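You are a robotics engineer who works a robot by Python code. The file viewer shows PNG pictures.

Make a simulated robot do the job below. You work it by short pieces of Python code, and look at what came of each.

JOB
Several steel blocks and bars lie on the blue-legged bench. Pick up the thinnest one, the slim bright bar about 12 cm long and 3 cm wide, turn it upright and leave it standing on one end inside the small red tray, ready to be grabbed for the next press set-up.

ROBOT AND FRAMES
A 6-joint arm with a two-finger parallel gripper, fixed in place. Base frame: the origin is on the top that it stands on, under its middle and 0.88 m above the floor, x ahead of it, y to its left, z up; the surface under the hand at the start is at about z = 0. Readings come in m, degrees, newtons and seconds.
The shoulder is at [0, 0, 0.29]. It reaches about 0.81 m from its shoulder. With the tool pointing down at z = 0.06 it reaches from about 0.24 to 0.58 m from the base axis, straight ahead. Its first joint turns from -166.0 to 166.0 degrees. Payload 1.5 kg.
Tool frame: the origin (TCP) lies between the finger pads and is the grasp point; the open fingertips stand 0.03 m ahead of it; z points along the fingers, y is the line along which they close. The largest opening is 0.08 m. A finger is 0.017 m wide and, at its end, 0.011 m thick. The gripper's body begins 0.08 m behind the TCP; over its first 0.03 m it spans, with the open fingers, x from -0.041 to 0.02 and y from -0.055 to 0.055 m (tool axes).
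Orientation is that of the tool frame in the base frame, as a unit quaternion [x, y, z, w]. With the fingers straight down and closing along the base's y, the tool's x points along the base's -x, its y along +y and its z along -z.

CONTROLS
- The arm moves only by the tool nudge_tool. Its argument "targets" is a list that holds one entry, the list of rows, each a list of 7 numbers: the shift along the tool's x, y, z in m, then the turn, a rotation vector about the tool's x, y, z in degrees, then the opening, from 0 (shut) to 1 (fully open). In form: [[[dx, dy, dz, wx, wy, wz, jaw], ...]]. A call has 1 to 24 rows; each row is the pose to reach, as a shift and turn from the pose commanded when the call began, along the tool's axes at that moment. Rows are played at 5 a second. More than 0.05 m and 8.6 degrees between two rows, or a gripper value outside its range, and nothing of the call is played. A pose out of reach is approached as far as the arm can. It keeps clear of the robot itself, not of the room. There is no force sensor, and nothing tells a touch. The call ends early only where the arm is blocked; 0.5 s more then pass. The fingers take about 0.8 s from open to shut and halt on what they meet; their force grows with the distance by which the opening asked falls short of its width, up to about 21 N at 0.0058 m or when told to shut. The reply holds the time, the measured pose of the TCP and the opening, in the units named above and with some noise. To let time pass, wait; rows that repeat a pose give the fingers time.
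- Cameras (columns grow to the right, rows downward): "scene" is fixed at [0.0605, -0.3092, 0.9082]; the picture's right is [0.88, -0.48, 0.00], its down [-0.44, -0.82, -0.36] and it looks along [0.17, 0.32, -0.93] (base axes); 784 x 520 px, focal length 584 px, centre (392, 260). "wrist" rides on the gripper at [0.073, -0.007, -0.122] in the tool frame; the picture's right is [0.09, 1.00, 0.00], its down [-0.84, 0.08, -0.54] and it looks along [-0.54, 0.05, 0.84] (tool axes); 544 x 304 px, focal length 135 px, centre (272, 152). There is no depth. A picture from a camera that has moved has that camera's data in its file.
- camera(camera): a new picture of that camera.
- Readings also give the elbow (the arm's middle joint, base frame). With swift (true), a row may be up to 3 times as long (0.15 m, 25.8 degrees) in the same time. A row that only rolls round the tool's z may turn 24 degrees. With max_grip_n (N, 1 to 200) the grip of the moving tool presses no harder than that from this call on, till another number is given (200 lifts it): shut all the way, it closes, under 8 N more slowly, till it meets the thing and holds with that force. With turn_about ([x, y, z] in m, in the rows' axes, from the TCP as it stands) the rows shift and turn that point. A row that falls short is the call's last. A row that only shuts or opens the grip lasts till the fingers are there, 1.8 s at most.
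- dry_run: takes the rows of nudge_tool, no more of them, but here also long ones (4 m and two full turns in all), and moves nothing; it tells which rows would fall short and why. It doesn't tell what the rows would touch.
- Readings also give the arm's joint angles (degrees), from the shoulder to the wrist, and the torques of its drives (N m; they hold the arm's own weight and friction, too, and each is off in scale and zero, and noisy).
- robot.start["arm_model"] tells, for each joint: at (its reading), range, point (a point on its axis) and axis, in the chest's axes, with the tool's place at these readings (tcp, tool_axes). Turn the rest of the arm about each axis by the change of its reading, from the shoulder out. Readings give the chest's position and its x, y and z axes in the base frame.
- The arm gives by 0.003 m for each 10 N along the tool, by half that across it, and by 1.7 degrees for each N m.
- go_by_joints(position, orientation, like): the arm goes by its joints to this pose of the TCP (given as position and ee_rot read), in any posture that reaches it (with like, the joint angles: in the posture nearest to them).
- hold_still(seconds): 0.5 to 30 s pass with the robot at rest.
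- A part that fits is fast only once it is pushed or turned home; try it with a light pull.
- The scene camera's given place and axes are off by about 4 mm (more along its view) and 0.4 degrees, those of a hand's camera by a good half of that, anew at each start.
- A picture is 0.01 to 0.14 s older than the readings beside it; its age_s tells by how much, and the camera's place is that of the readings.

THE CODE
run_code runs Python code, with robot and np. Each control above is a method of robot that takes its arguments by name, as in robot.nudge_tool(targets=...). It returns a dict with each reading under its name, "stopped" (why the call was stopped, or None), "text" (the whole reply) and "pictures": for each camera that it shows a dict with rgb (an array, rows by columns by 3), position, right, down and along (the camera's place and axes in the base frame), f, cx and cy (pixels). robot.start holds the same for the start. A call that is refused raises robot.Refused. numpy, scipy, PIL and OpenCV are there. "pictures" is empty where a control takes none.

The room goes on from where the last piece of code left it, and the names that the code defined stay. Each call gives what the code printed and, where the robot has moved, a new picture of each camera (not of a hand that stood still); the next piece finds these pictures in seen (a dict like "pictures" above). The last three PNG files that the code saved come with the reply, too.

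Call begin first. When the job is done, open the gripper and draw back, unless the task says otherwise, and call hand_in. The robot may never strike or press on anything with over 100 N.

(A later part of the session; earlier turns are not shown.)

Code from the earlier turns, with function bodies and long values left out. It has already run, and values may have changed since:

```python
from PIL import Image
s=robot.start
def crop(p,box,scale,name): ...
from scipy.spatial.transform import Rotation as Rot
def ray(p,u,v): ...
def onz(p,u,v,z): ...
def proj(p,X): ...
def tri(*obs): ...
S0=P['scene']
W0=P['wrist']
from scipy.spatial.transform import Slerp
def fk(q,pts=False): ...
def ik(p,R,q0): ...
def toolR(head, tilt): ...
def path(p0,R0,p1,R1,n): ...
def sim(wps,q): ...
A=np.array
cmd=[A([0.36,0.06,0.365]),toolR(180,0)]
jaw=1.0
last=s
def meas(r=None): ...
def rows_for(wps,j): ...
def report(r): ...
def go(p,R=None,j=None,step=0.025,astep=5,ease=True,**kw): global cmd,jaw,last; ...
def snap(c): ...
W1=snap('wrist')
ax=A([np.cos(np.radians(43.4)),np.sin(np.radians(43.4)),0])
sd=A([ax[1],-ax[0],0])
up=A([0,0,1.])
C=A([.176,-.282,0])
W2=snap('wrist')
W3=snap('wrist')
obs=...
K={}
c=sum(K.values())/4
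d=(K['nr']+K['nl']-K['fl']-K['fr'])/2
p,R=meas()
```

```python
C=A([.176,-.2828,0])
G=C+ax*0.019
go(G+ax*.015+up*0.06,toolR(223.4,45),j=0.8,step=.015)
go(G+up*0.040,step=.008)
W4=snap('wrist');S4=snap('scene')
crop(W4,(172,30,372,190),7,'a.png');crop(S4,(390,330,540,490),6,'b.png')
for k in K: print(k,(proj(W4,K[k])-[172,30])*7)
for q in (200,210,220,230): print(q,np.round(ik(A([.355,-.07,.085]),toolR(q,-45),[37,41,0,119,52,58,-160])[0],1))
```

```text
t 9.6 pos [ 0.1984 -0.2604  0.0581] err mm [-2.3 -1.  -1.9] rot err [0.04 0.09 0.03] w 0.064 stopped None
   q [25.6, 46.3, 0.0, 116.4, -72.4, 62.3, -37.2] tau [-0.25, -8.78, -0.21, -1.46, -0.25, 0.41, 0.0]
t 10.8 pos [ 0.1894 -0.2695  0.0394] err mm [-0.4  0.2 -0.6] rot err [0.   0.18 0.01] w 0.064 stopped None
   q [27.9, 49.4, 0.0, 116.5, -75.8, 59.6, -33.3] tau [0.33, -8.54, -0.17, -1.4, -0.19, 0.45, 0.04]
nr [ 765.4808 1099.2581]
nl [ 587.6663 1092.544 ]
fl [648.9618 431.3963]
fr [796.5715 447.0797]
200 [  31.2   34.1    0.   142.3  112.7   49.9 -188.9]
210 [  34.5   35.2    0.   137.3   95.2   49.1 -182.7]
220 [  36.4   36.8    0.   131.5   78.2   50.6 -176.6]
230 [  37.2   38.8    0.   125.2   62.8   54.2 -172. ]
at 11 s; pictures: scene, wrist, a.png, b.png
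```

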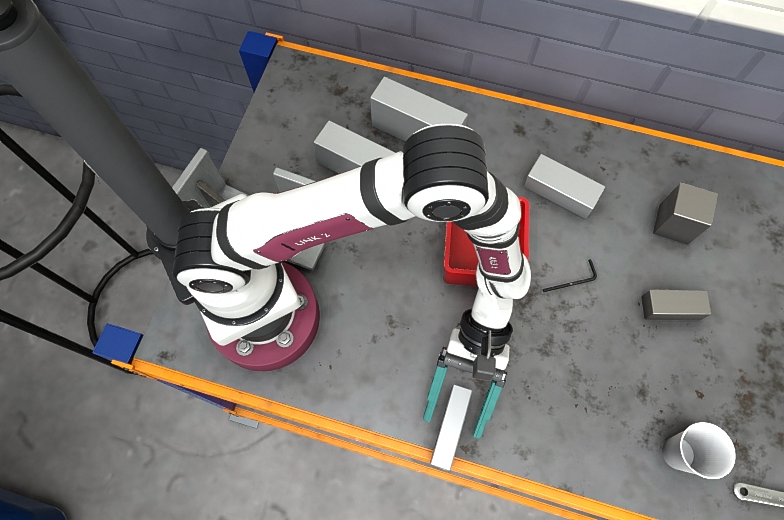

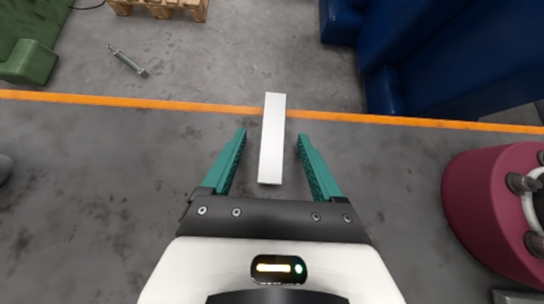

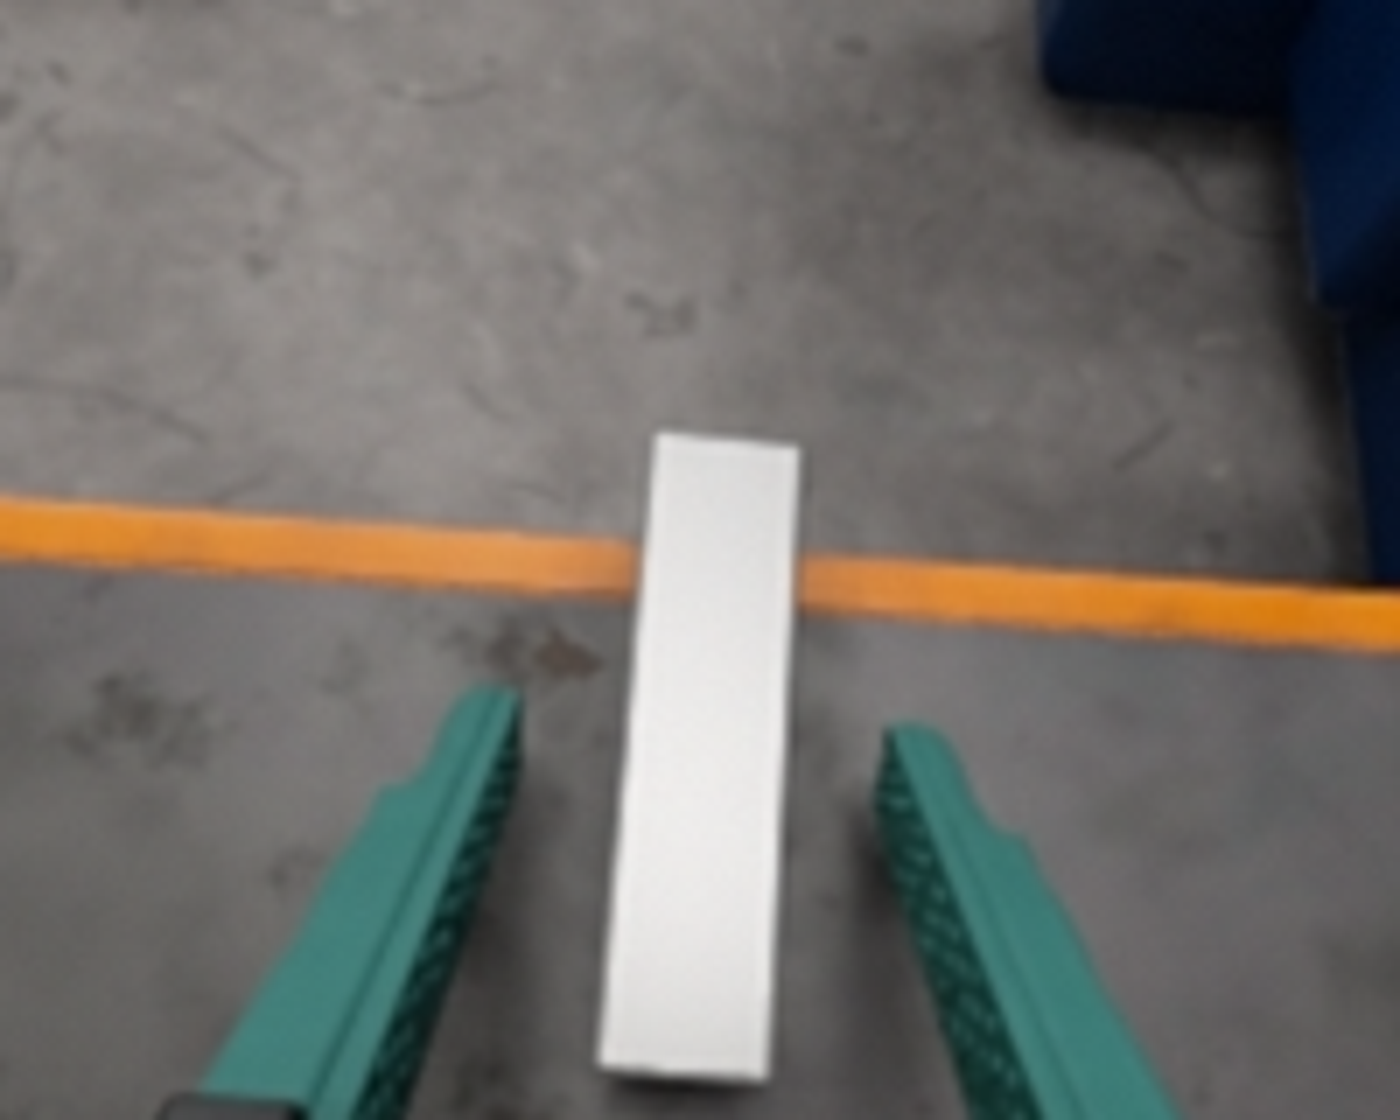

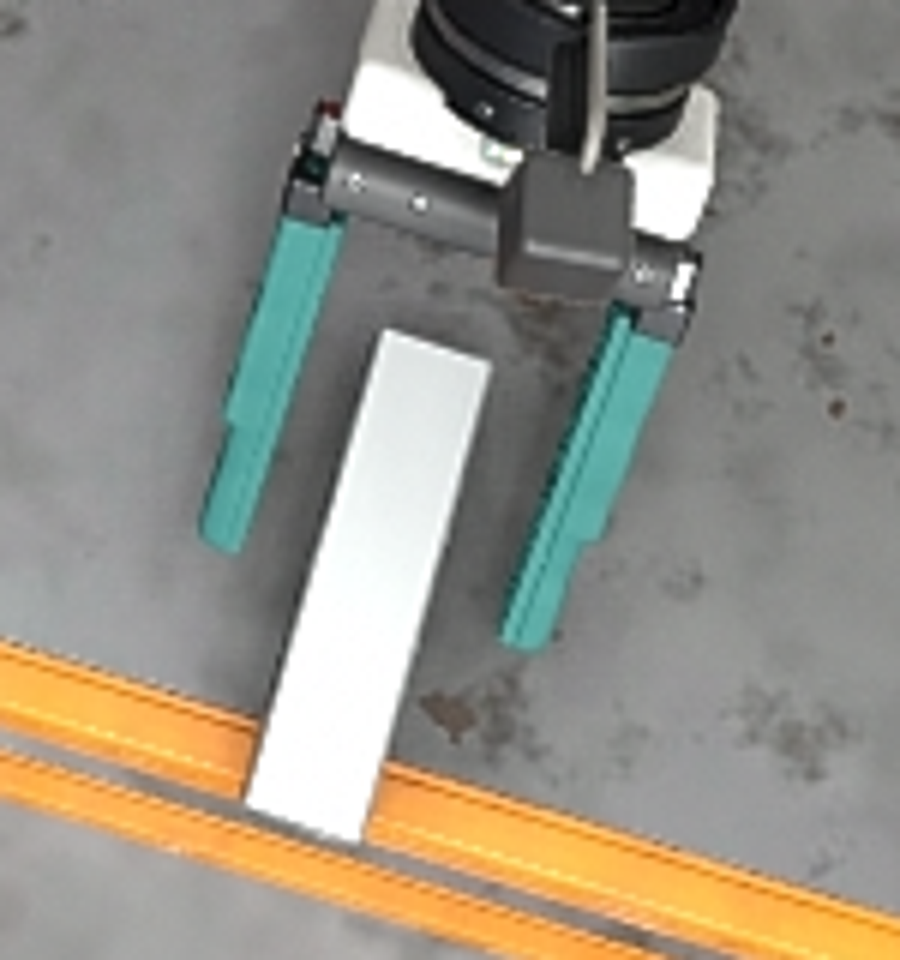

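```python
for tl in (-45,-50,-55):
  for h in (237,250,260,270,282,295,310,327):
    hh=A([np.cos(np.radians(h)),np.sin(np.radians(h)),0])
    pt=A([.365,-.06,.083])+hh*0.019
    q,e=ik(pt,toolR(h,tl),[37,41,0,119,52,58,-160]);o=fk(q,1)[2]
    print(tl,h,np.round(q,1),round(e,4),o[3],o[5])
print()
for h in (237,260,282,310,327):
    hh=A([np.cos(np.radians(h)),np.sin(np.radians(h)),0])
    pt=A([.365,-.06,.083])+hh*0.019
    q,e=ik(pt,toolR(h,-45),[37,41,0,119,-100,-58,-20]);print(h,np.round(q,1),round(e,4))
```

```text
-45 237 [  38.    41.     0.   119.7   52.1   58.  -170. ] 0.0 [ 0.1731 -0.1351  0.4967] [ 0.2681 -0.2094  0.2421]
-45 250 [  36.8   44.7    0.   109.8   36.1   66.4 -168.6] 0.0 [ 0.1861 -0.1391  0.4821] [ 0.3042 -0.2273  0.2422]
-45 260 [  35.1   47.8    0.   102.1   25.6   73.7 -169.8] 0.0 [ 0.1982 -0.1395  0.4694] [ 0.3342 -0.2354  0.2421]
-45 270 [  33.1   51.     0.    94.4   16.2   81.4 -172.6] 0.0 [ 0.2111 -0.1376  0.4555] [ 0.3651 -0.2381  0.2421]
-45 282 [  30.2   54.9    0.    85.2    5.7   90.9 -177.7] 0.0 [ 0.2271 -0.1322  0.4379] [ 0.4021 -0.2341  0.2421]
-45 295 [  26.7   59.2    0.    75.6   -5.2  101.2 -185.1] 0.0 [ 0.2439 -0.1226  0.4181] [ 0.4404 -0.2213  0.2421]
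-45 310 [  22.3   63.7    0.    65.5  -17.6  112.6 -195.7] 0.0 [ 0.2612 -0.1069  0.396 ] [ 0.4796 -0.1963  0.2421]
-45 327 [  17.    68.     0.    56.3  -31.6  123.5 -209.6] 0.0 [ 0.2768 -0.0844  0.3748] [ 0.5144 -0.1569  0.2421]
-50 237 [  40.2   43.8    0.   118.8   52.3   63.5 -175.7] 0.0 [ 0.1751 -0.1479  0.4859] [ 0.2609 -0.2205  0.2277]
-50 250 [  38.7   47.5    0.   108.3   36.2   71.7 -173.4] 0.0 [ 0.1885 -0.1508  0.4707] [ 0.2997 -0.2398  0.2277]
-50 260 [  36.8   50.7    0.   100.    25.5   79.2 -174.1] 0.0 [ 0.201  -0.1504  0.457 ] [ 0.3319 -0.2484  0.2277]
-50 270 [  34.5   54.     0.    91.6   15.7   87.3 -176.5] 0.0 [ 0.2145 -0.1476  0.4419] [ 0.3651 -0.2513  0.2277]
-50 282 [  31.4   58.2    0.    81.6    4.6   97.5 -181.4] 0.0 [ 0.2312 -0.1411  0.4224] [ 0.4049 -0.2471  0.2277]
-50 295 [  27.6   62.9    0.    71.    -7.3  108.9 -189.1] 0.0 [ 0.2487 -0.1301  0.4002] [ 0.446  -0.2334  0.2277]
-50 310 [  22.9   68.1    0.    59.4  -21.6  122.2 -200.8] 0.0 [ 0.2666 -0.1128  0.3743] [ 0.4881 -0.2065  0.2277]
-50 327 [  17.3   73.2    0.    48.2  -39.   136.6 -217.6] 0.0 [ 0.2824 -0.0882  0.3479] [ 0.5256 -0.1641  0.2276]
-55 237 [  42.2   46.7    0.   117.6   51.9   69.1 -180.9] 0.0 [ 0.1772 -0.1605  0.4738] [ 0.2544 -0.2305  0.2121]
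-55 250 [  40.3   50.4    0.   106.5   35.9   77.2 -177.9] 0.0 [ 0.1909 -0.1621  0.458 ] [ 0.2956 -0.2511  0.2121]
-55 260 [  38.3   53.7    0.    97.7   25.    84.9 -178.1] 0.0 [ 0.2038 -0.1607  0.4435] [ 0.3298 -0.2602  0.2121]
-55 270 [  35.8   57.2    0.    88.7   14.9   93.3 -180.3] 0.0 [ 0.2177 -0.157   0.4273] [ 0.3651 -0.2633  0.2121]
-55 282 [  32.4   61.7    0.    77.9    3.1  104.3 -185.1] 0.0 [ 0.2349 -0.1492  0.406 ] [ 0.4074 -0.2588  0.2121]
-55 295 [  28.4   66.7    0.    66.2   -9.9  117.  -193.3] 0.0 [ 0.2528 -0.1369  0.381 ] [ 0.451  -0.2442  0.2121]
-55 310 [  23.5   72.7    0.    52.9  -26.8  133.2 -207. ] 0.0 [ 0.2708 -0.1178  0.3505] [ 0.4958 -0.2157  0.2121]
-55 327 [  17.7   79.3    0.    38.5  -52.5  155.3 -231.4] 0.0 [ 0.2862 -0.0912  0.3161] [ 0.5356 -0.1706  0.212 ]

237 [ 38.   41.    0.  119.7 -97.  -58.   41. ] 0.0
260 [  35.2   47.8    0.   102.1 -113.3  -73.7   51.3] 0.0
282 [  30.2   54.9    0.    85.2 -120.4  -90.9   56.2] 0.0
310 [  22.3   63.7    0.    65.5 -123.9 -112.6   58. ] 0.0
327 [  17.    68.     0.    56.2 -125.6 -123.6   56.4] 0.0
at 11 s; pictures: none, as the robot has not moved
```

```python
G=C+ax*0.0195
go(G+up*0.040,toolR(223.4,50),astep=2)
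go(G+up*0.033,j=0.6,step=.004)
go(G+up*0.029,step=.002)
last=robot.hold_still(seconds=0.6);report(last)
W5=snap('wrist');S5=snap('scene')
crop(W5,(192,60,352,220),7,'a.png');crop(S5,(390,330,540,490),6,'b.png')
```

```text
t 12.0 pos [ 0.1887 -0.2701  0.0394] err mm [-1.5 -0.7 -0.6] rot err [-0.09  0.01  0.02] w 0.064 stopped None
   q [25.7, 52.4, 0.0, 114.6, -78.0, 65.3, -32.4] tau [0.17, -9.01, -0.32, -1.14, -0.11, 0.52, -0.02]
t 13.1 pos [ 0.1897 -0.2696  0.0315] err mm [-0.5 -0.2 -1.5] rot err [-0.09  0.01  0.02] w 0.0477 stopped None
   q [25.7, 53.8, 0.0, 113.8, -78.3, 64.9, -31.6] tau [0.33, -8.15, -0.4, -1.38, -0.14, 0.58, -0.01]
t 13.9 pos [ 0.1909 -0.2695  0.0303] err mm [ 0.7 -0.1  1.3] rot err [-0.09  0.01  0.02] w 0.0477 stopped None
   q [25.5, 54.3, 0.0, 113.5, -78.3, 64.8, -31.2] tau [0.24, -8.1, -0.35, -1.28, -0.1, 0.58, 0.02]
t 14.5 pos [ 0.1908 -0.2695  0.0303] err mm [ 0.6 -0.1  1.3] rot err [-0.09  0.01  0.02] w 0.0477 stopped None
   q [25.5, 54.3, 0.0, 113.5, -78.3, 64.8, -31.2] tau [0.35, -8.69, -0.28, -1.17, -0.14, 0.57, -0.03]
at 15 s; pictures: scene, wrist, a.png, b.png
```

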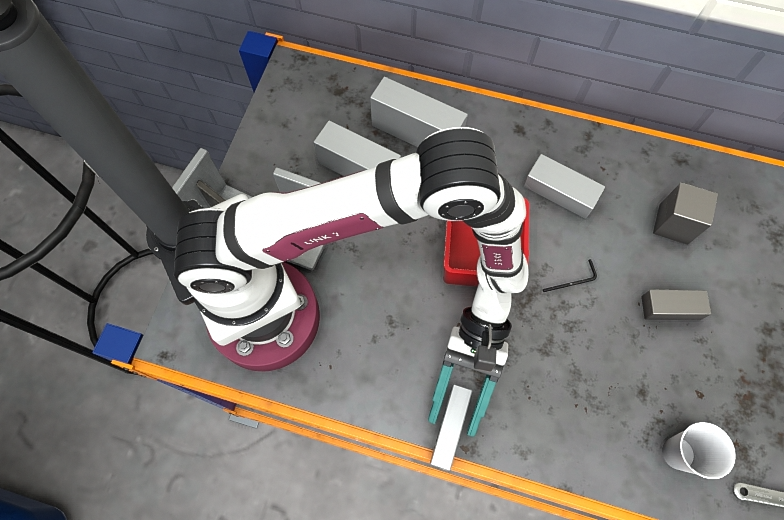

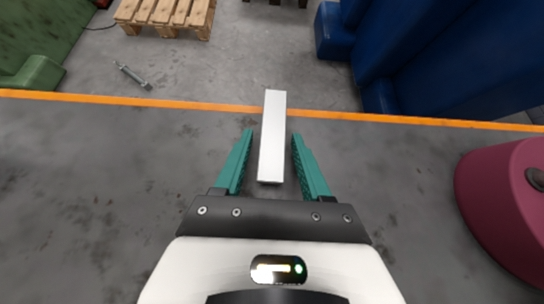

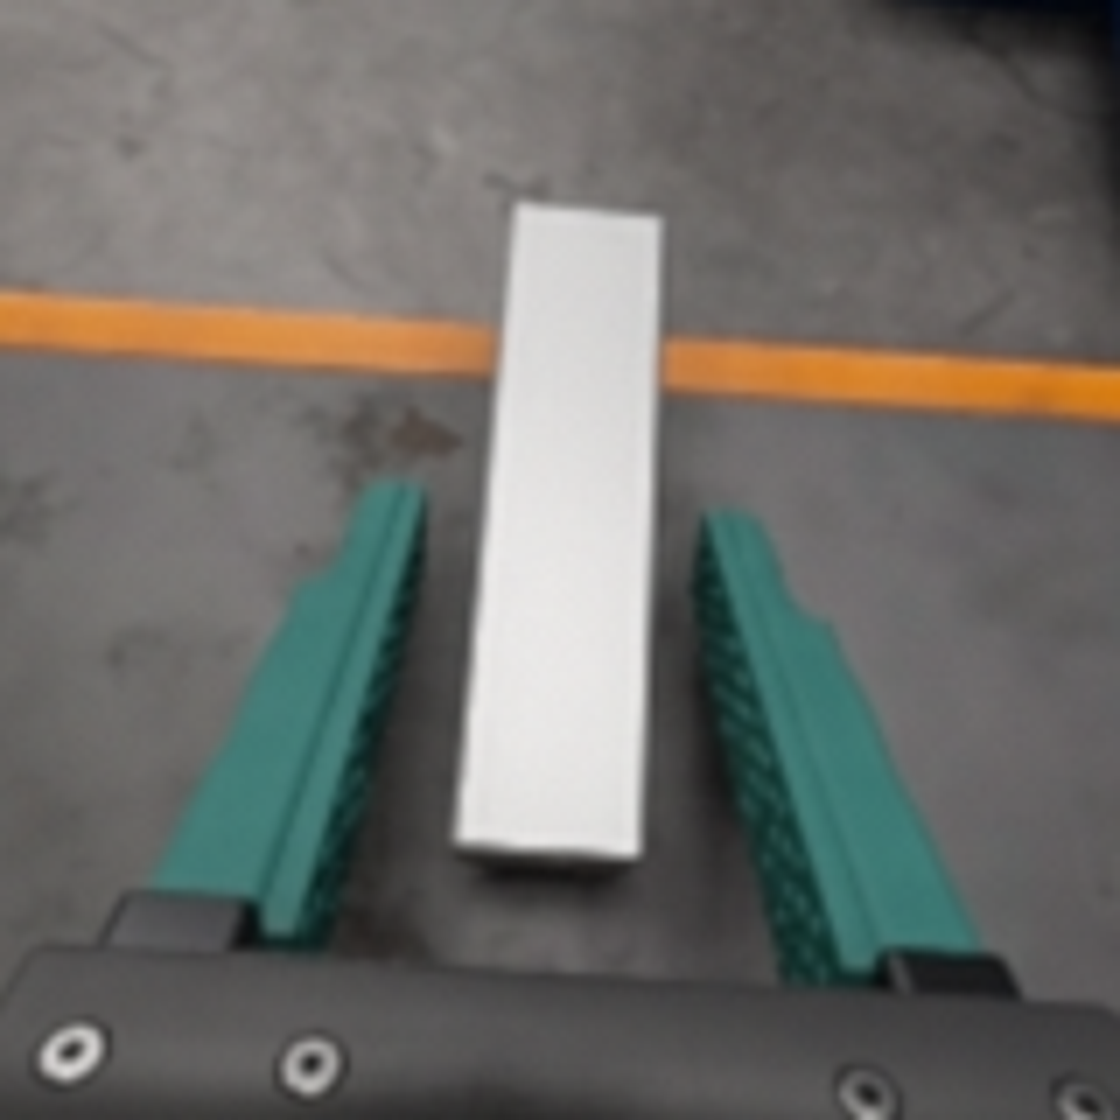

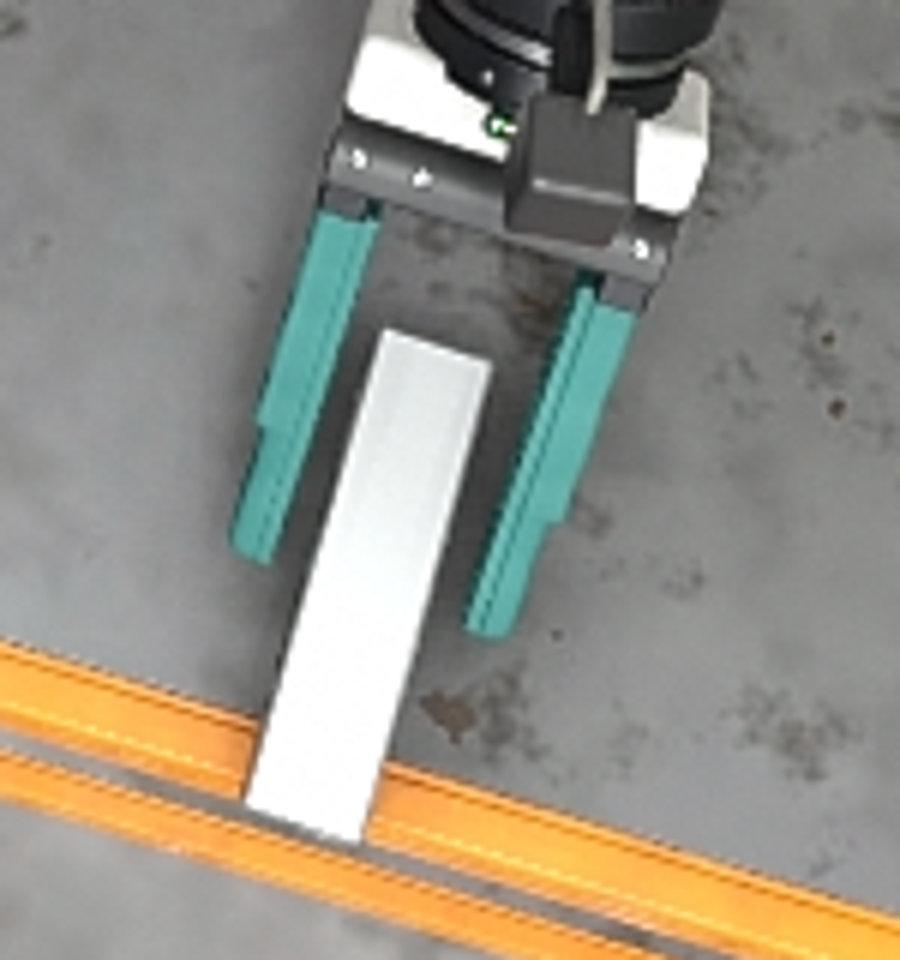

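```python
go(G+up*0.0275-sd*0.0005,step=.002)
go(cmd[0],j=0.45)
go(cmd[0],j=0.0)
last=robot.hold_still(seconds=0.6);report(last)
pg,Rg=meas()
W6=snap('wrist');S6=snap('scene')
crop(W6,(192,60,352,220),7,'a.png');crop(S6,(390,330,540,490),6,'b.png')
```

```text
t 15.2 pos [ 0.1901 -0.2697  0.0258] err mm [ 0.3 -0.7 -1.7] rot err [-0.09  0.01  0.02] w 0.0477 stopped None
   q [25.5, 54.7, 0.0, 113.4, -78.3, 64.6, -31.0] tau [0.1, -8.41, -0.39, -1.41, -0.14, 0.53, 0.05]
t 16.0 pos [ 0.1902 -0.2697  0.0257] err mm [ 0.4 -0.7 -1.8] rot err [-0.09  0.01  0.02] w 0.0364 stopped None
   q [25.5, 54.7, 0.0, 113.3, -78.3, 64.6, -31.0] tau [0.39, -8.78, -0.26, -1.08, -0.09, 0.57, -0.02]
t 16.6 pos [ 0.19   -0.2696  0.0257] err mm [ 0.2 -0.6 -1.8] rot err [-0.09  0.01  0.02] w 0.03 stopped None
   q [25.5, 54.7, 0.0, 113.3, -78.2, 64.7, -31.1] tau [0.25, -9.11, -0.23, -1.26, -0.2, 0.36, 0.0]
t 17.2 pos [ 0.19   -0.2696  0.0257] err mm [ 0.2 -0.6 -1.8] rot err [-0.09  0.01  0.02] w 0.03 stopped None
   q [25.5, 54.8, 0.0, 113.3, -78.2, 64.7, -31.1] tau [0.25, -8.35, -0.17, -1.69, -0.33, 0.78, -0.06]
at 17 s; pictures: scene, wrist, a.png, b.png
```

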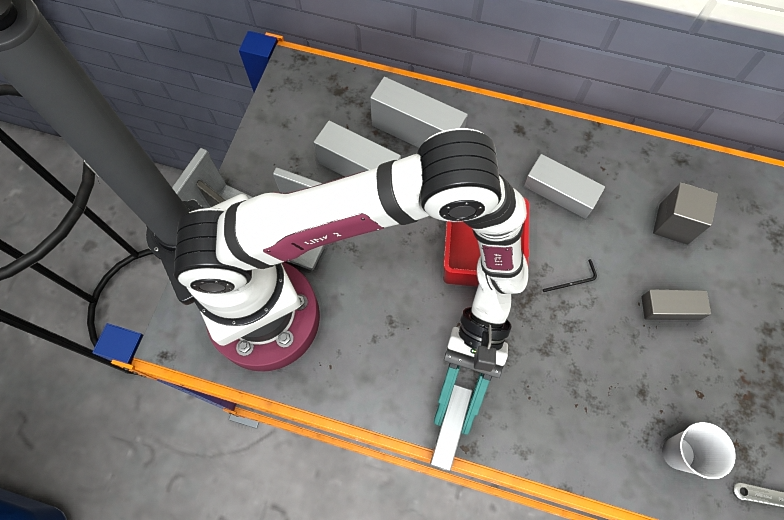

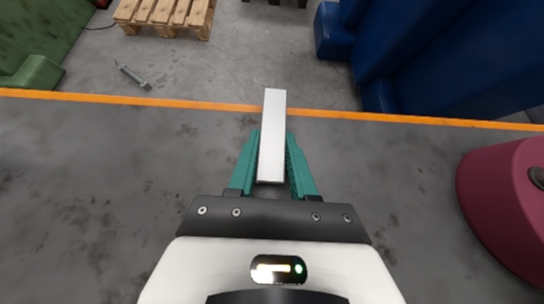

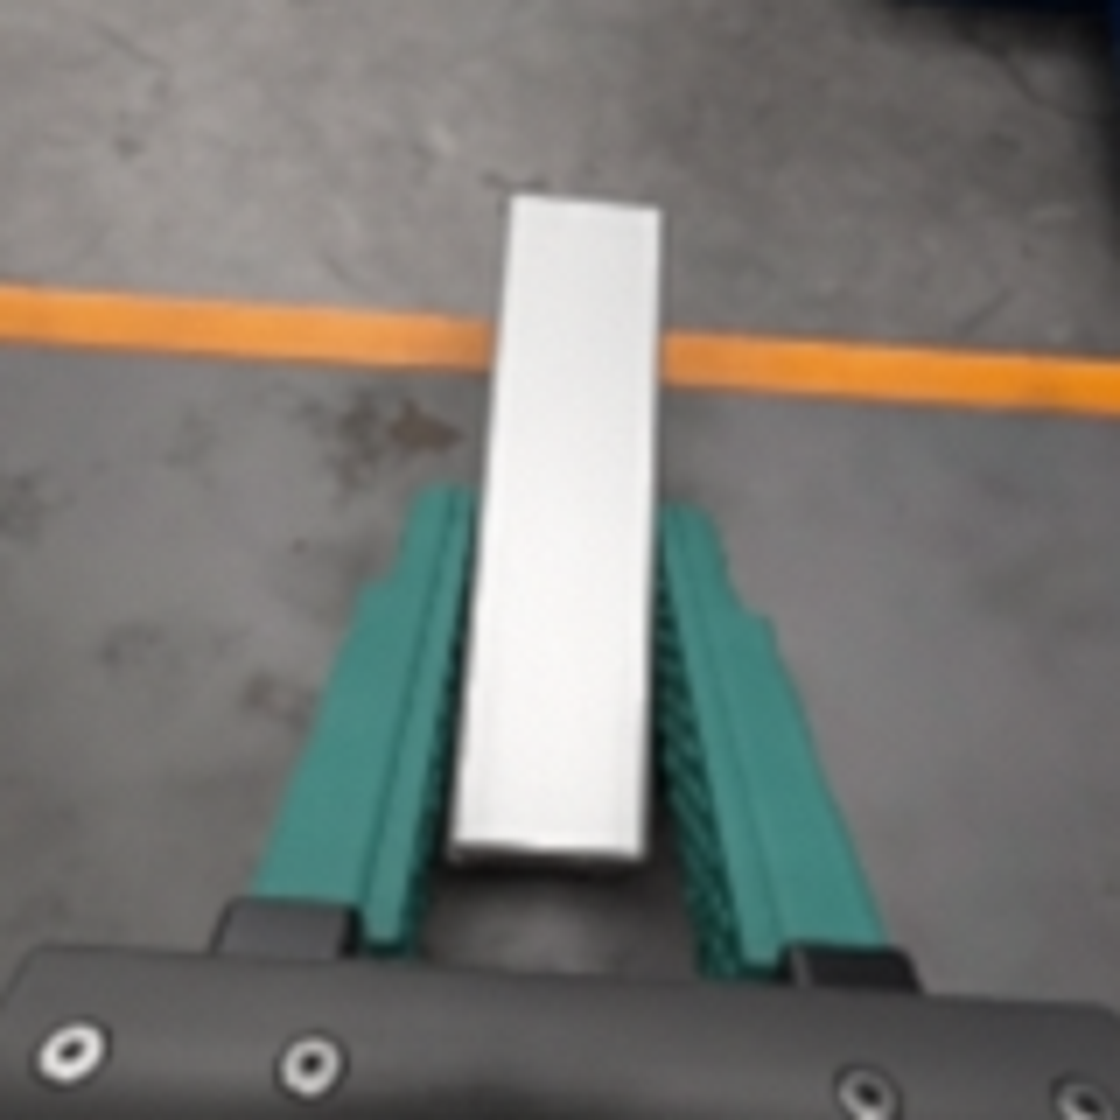

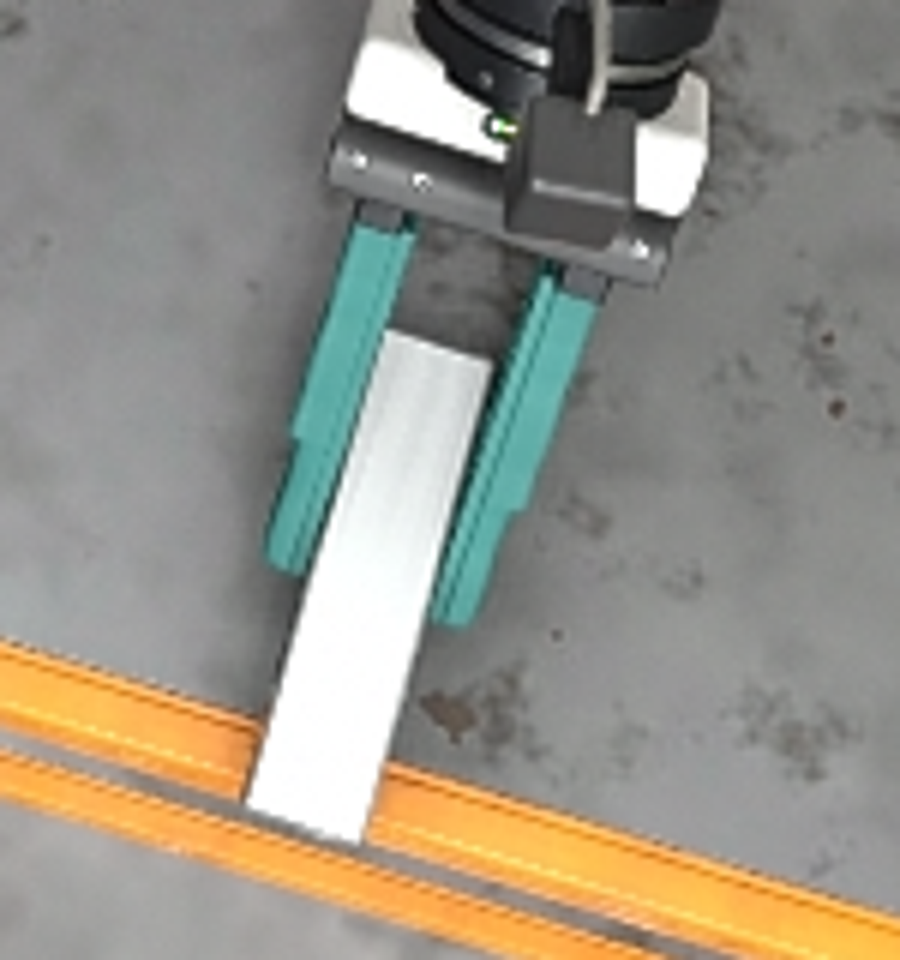

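```python
import cv2
def corners(p,seed,thr=None):
    g=np.asarray(p['rgb']).astype(np.float32).min(2)
    g=cv2.resize(g,None,fx=6,fy=6,interpolation=cv2.INTER_CUBIC)
    return g
go(G+up*0.048+ax*0.004,step=.004)
last=robot.hold_still(seconds=1.0);report(last)
W7=snap('wrist')
def side(ps,box,sc,name):
    ims=[Image.fromarray(np.asarray(p['rgb']).astype(np.uint8)).crop(box) for p in ps]
    w,h=ims[0].size;o=Image.new('RGB',(w*sc*len(ims),h*sc))
    for i,im in enumerate(ims): o.paste(im.resize((w*sc,h*sc),Image.BICUBIC),(i*w*sc,0))
    o.save(name)
side([W6,W7],(232,70,312,200),8,'a.png')
```

```text
t 19.1 pos [ 0.1929 -0.2662  0.0474] err mm [-0.2  0.5 -0.6] rot err [ 0.   -0.23  0.02] w 0.03 stopped None
   q [25.1, 50.8, 0.0, 114.7, -76.8, 65.9, -34.0] tau [0.63, -10.55, -0.18, -1.35, -0.48, 1.5, -0.06]
t 20.1 pos [ 0.1928 -0.2662  0.0475] err mm [-0.3  0.5 -0.5] rot err [ 0.   -0.23  0.02] w 0.03 stopped None
   q [25.1, 50.8, 0.0, 114.7, -76.8, 65.9, -34.0] tau [0.21, -10.41, -0.31, -1.36, -0.46, 1.57, 0.0]
at 20 s; pictures: scene, wrist, a.png
```

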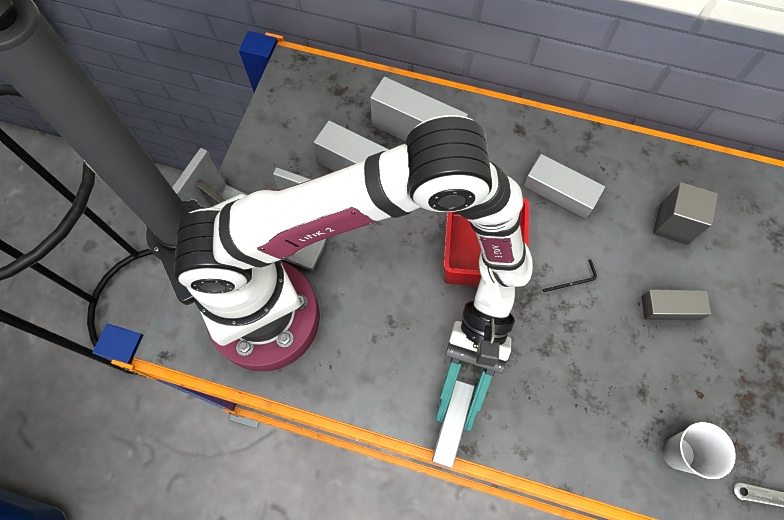

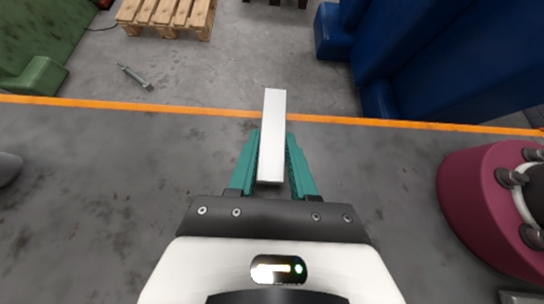

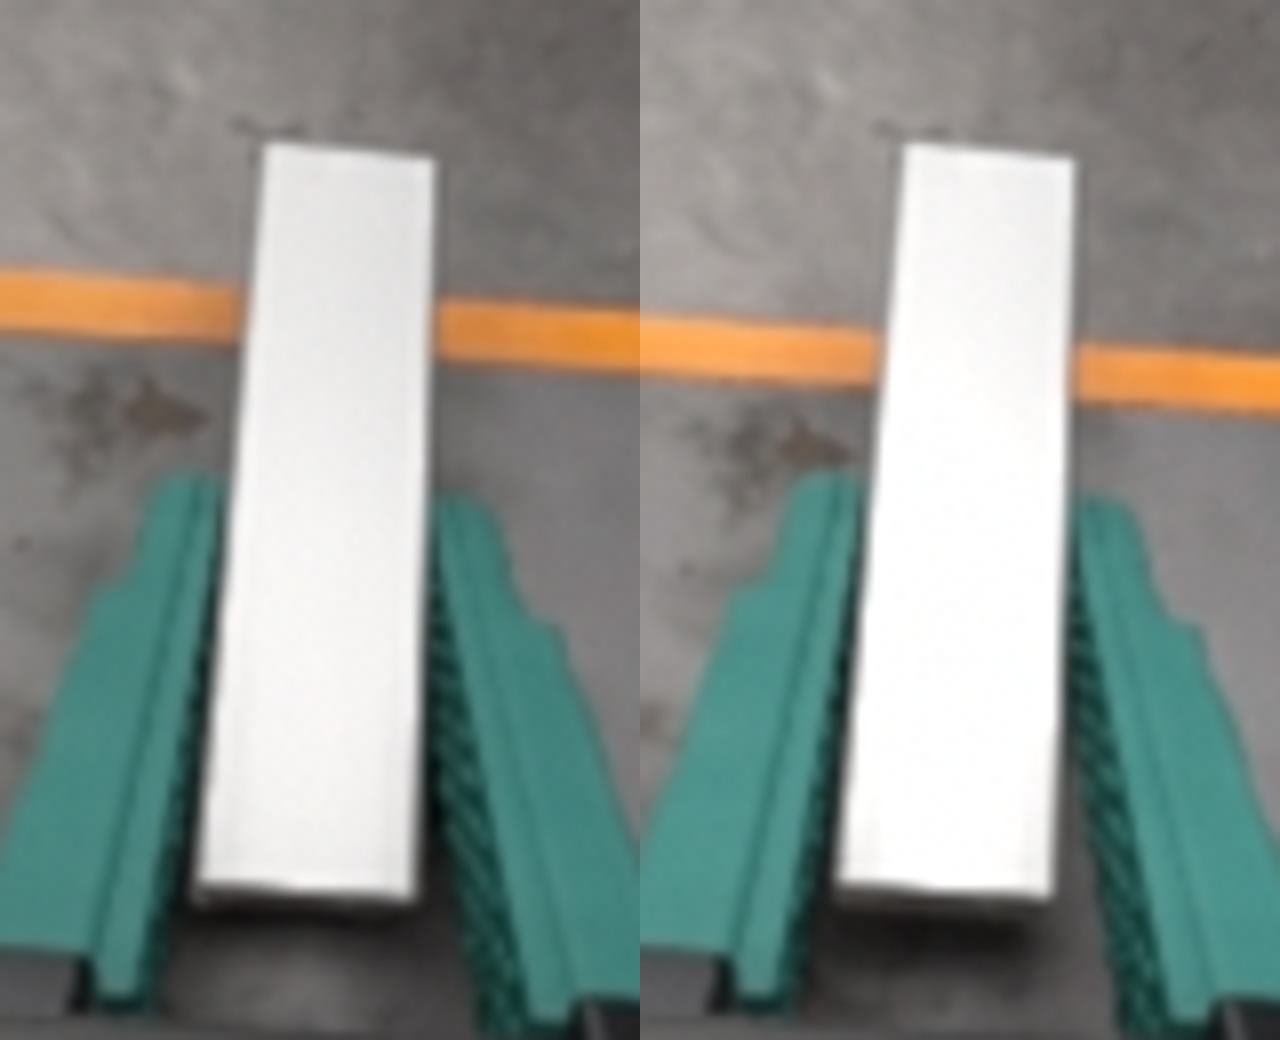

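```python
wps=[(cmd[0],cmd[1]),(A([.235,-.25,.12]),toolR(223.4,45)),(A([.29,-.23,.15]),toolR(235,0)),(A([.32,-.21,.17]),toolR(248,-40))]
q=sim(wps+[(A([.358,-.078,.18]),toolR(248,-40)),(A([.358,-.078,.08]),toolR(248,-40))],last['joint angles'])
for p,R in wps[1:]:
    go(p,R,step=.012,astep=3)
    if last['stopped']: break
last=robot.hold_still(seconds=0.6);report(last)
W8=snap('wrist');S8=snap('scene')
side([W6,W8],(232,70,312,200),8,'a.png')
```

```text
[ 0.235 -0.25   0.12 ] [ 21.9  38.6   0.  111.1 -66.9  73.6 -51.6] 0.0 elbow [ 0.1955 -0.0784  0.5057] wrist [ 0.3506 -0.1406  0.279 ]
[ 0.29 -0.23  0.15] [  38.4   24.2    0.   110.6  -13.9   52.6 -107.3] 0.0 elbow [ 0.1179 -0.0935  0.5513] wrist [ 0.2901 -0.2299  0.375 ]
[ 0.32 -0.21  0.17] [  52.3   37.8    0.    94.5    9.5   88.  -164.2] 0.0 elbow [ 0.1269 -0.1642  0.5087] wrist [ 0.2659 -0.3441  0.3424]
[ 0.358 -0.078  0.18 ] [  34.9   27.1    0.   111.6   25.7   72.  -152.9] 0.0 elbow [ 0.1341 -0.0935  0.5433] wrist [ 0.3039 -0.2121  0.3524]
[ 0.358 -0.078  0.08 ] [  34.9   42.1    0.   112.5   37.9   59.5 -163.4] 0.0 elbow [ 0.1832 -0.1278  0.4925] wrist [ 0.3039 -0.2121  0.2524]
t 22.5 pos [ 0.2354 -0.2507  0.1197] err mm [ 0.4 -0.7 -0.3] rot err [-0.04 -0.22 -0.13] w 0.03 stopped None
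   q [21.9, 38.7, 0.0, 111.0, -66.9, 73.5, -51.4] tau [0.43, -10.54, -0.25, -2.99, -0.8, 1.07, -0.05]
t 26.9 pos [ 0.2898 -0.2303  0.1501] err mm [-0.2 -0.3  0.1] rot err [-0.05  0.1   0.18] w 0.0 stopped None
   q [38.5, 24.3, 0.0, 110.5, -14.1, 52.8, -107.4] tau [0.55, -7.23, -0.44, -3.46, 0.08, 0.05, -0.07]
t 31.0 pos [ 0.319  -0.2106  0.1693] err mm [-1.  -0.6 -0.7] rot err [0.01 0.03 0.24] w 0.0 stopped None
   q [52.4, 37.8, 0.0, 94.6, 9.4, 88.0, -164.5] tau [0.4, -8.58, -0.36, -3.18, 0.45, 0.59, -0.04]
t 31.6 pos [ 0.319  -0.2105  0.1694] err mm [-1.  -0.5 -0.6] rot err [-0.07  0.02  0.05] w 0.0 stopped None
   q [52.4, 37.8, 0.0, 94.7, 9.4, 88.0, -164.4] tau [0.2, -9.21, -0.46, -3.12, 0.43, 0.51, 0.01]
at 32 s; pictures: scene, wrist, a.png
```

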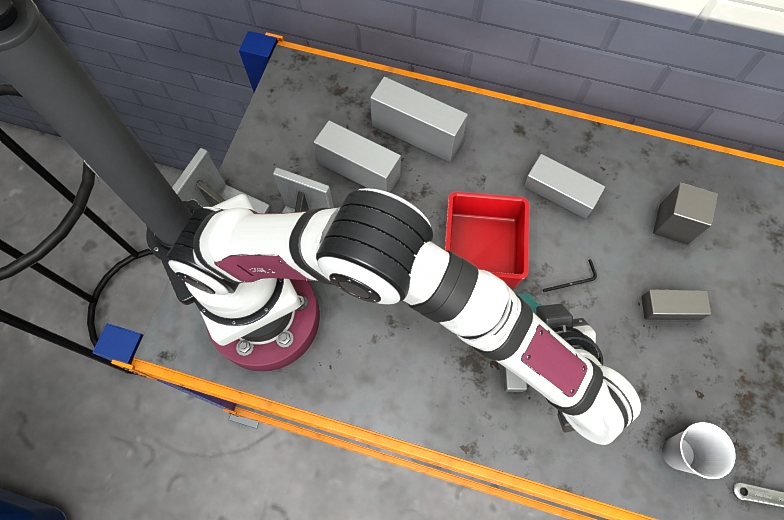

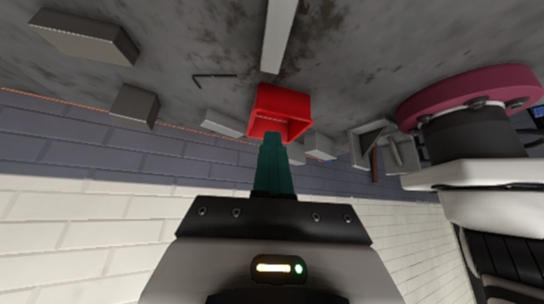

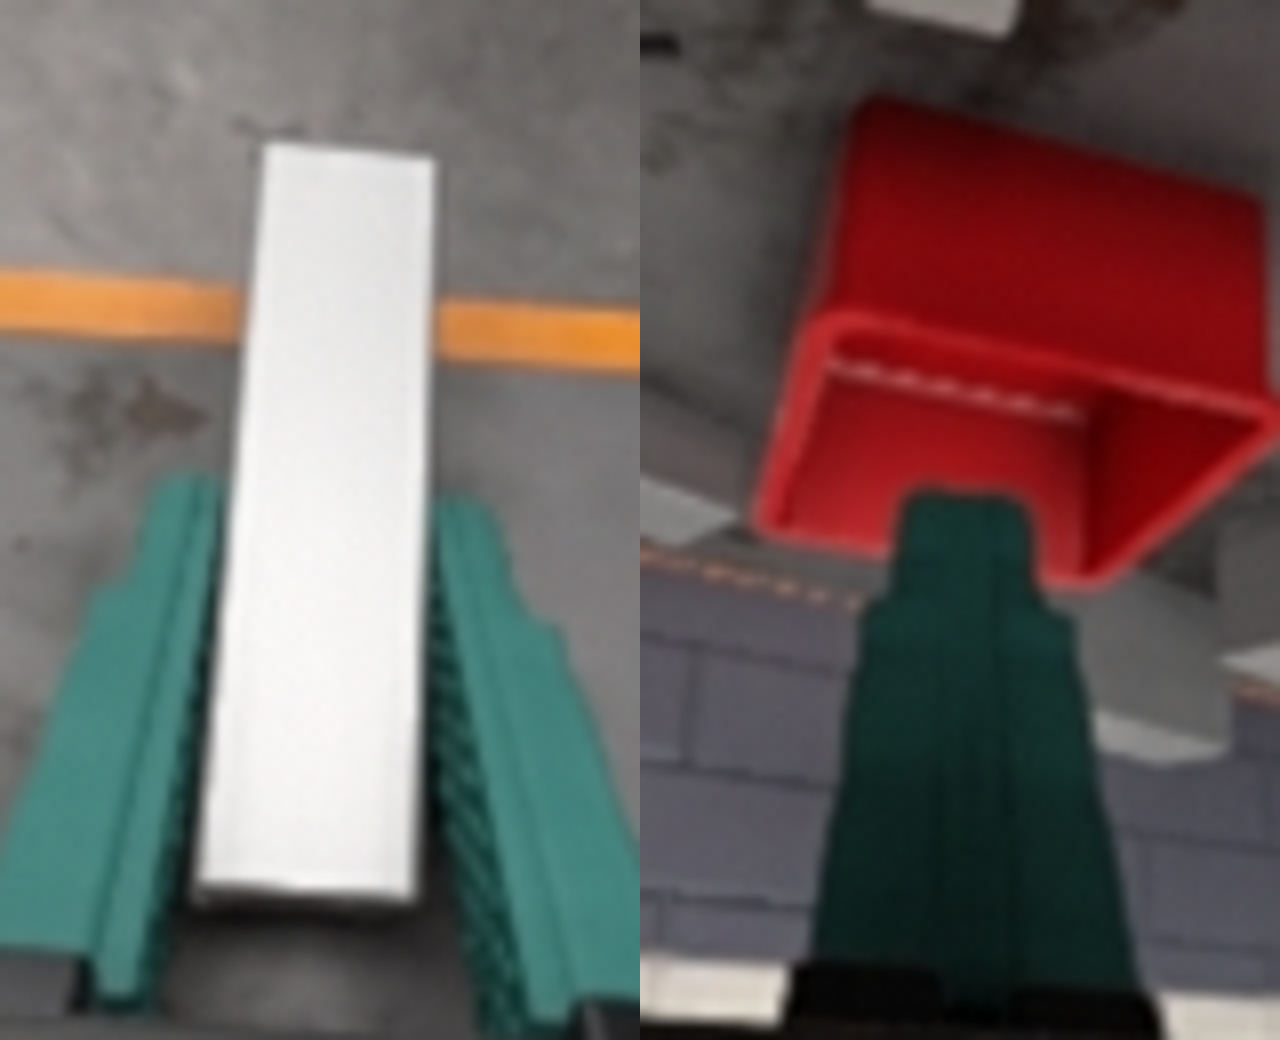

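```python
go([.33,-.17,.20],toolR(240,0),j=1.0)
W9=snap('wrist')
go([.36,-.12,.20],toolR(240,30))
W10=snap('wrist');S10=snap('scene')
crop(W9,(172,0,372,190),6,'a.png');crop(W10,(172,0,372,190),6,'b.png');crop(S10,(440,270,600,430),6,'c.png')
```

```text
t 34.1 pos [ 0.3292 -0.1711  0.1992] err mm [-0.8 -1.1 -0.8] rot err [-0.18 -0.37 -0.1 ] w 0.0799 stopped None
   q [27.4, 18.8, 0.0, 107.1, -17.1, 62.8, -104.2] tau [-0.07, -7.53, -0.03, -3.86, -0.02, 0.12, 0.0]
t 36.1 pos [ 0.3599 -0.1201  0.1991] err mm [-0.1 -0.1 -0.9] rot err [ 0.01 -0.15  0.01] w 0.0799 stopped None
   q [3.0, 29.3, 0.0, 97.2, -52.4, 83.6, -73.4] tau [0.82, -8.58, -0.26, -3.33, -0.22, 0.06, 0.01]
at 36 s; pictures: scene, wrist, a.png, b.png, c.png
```

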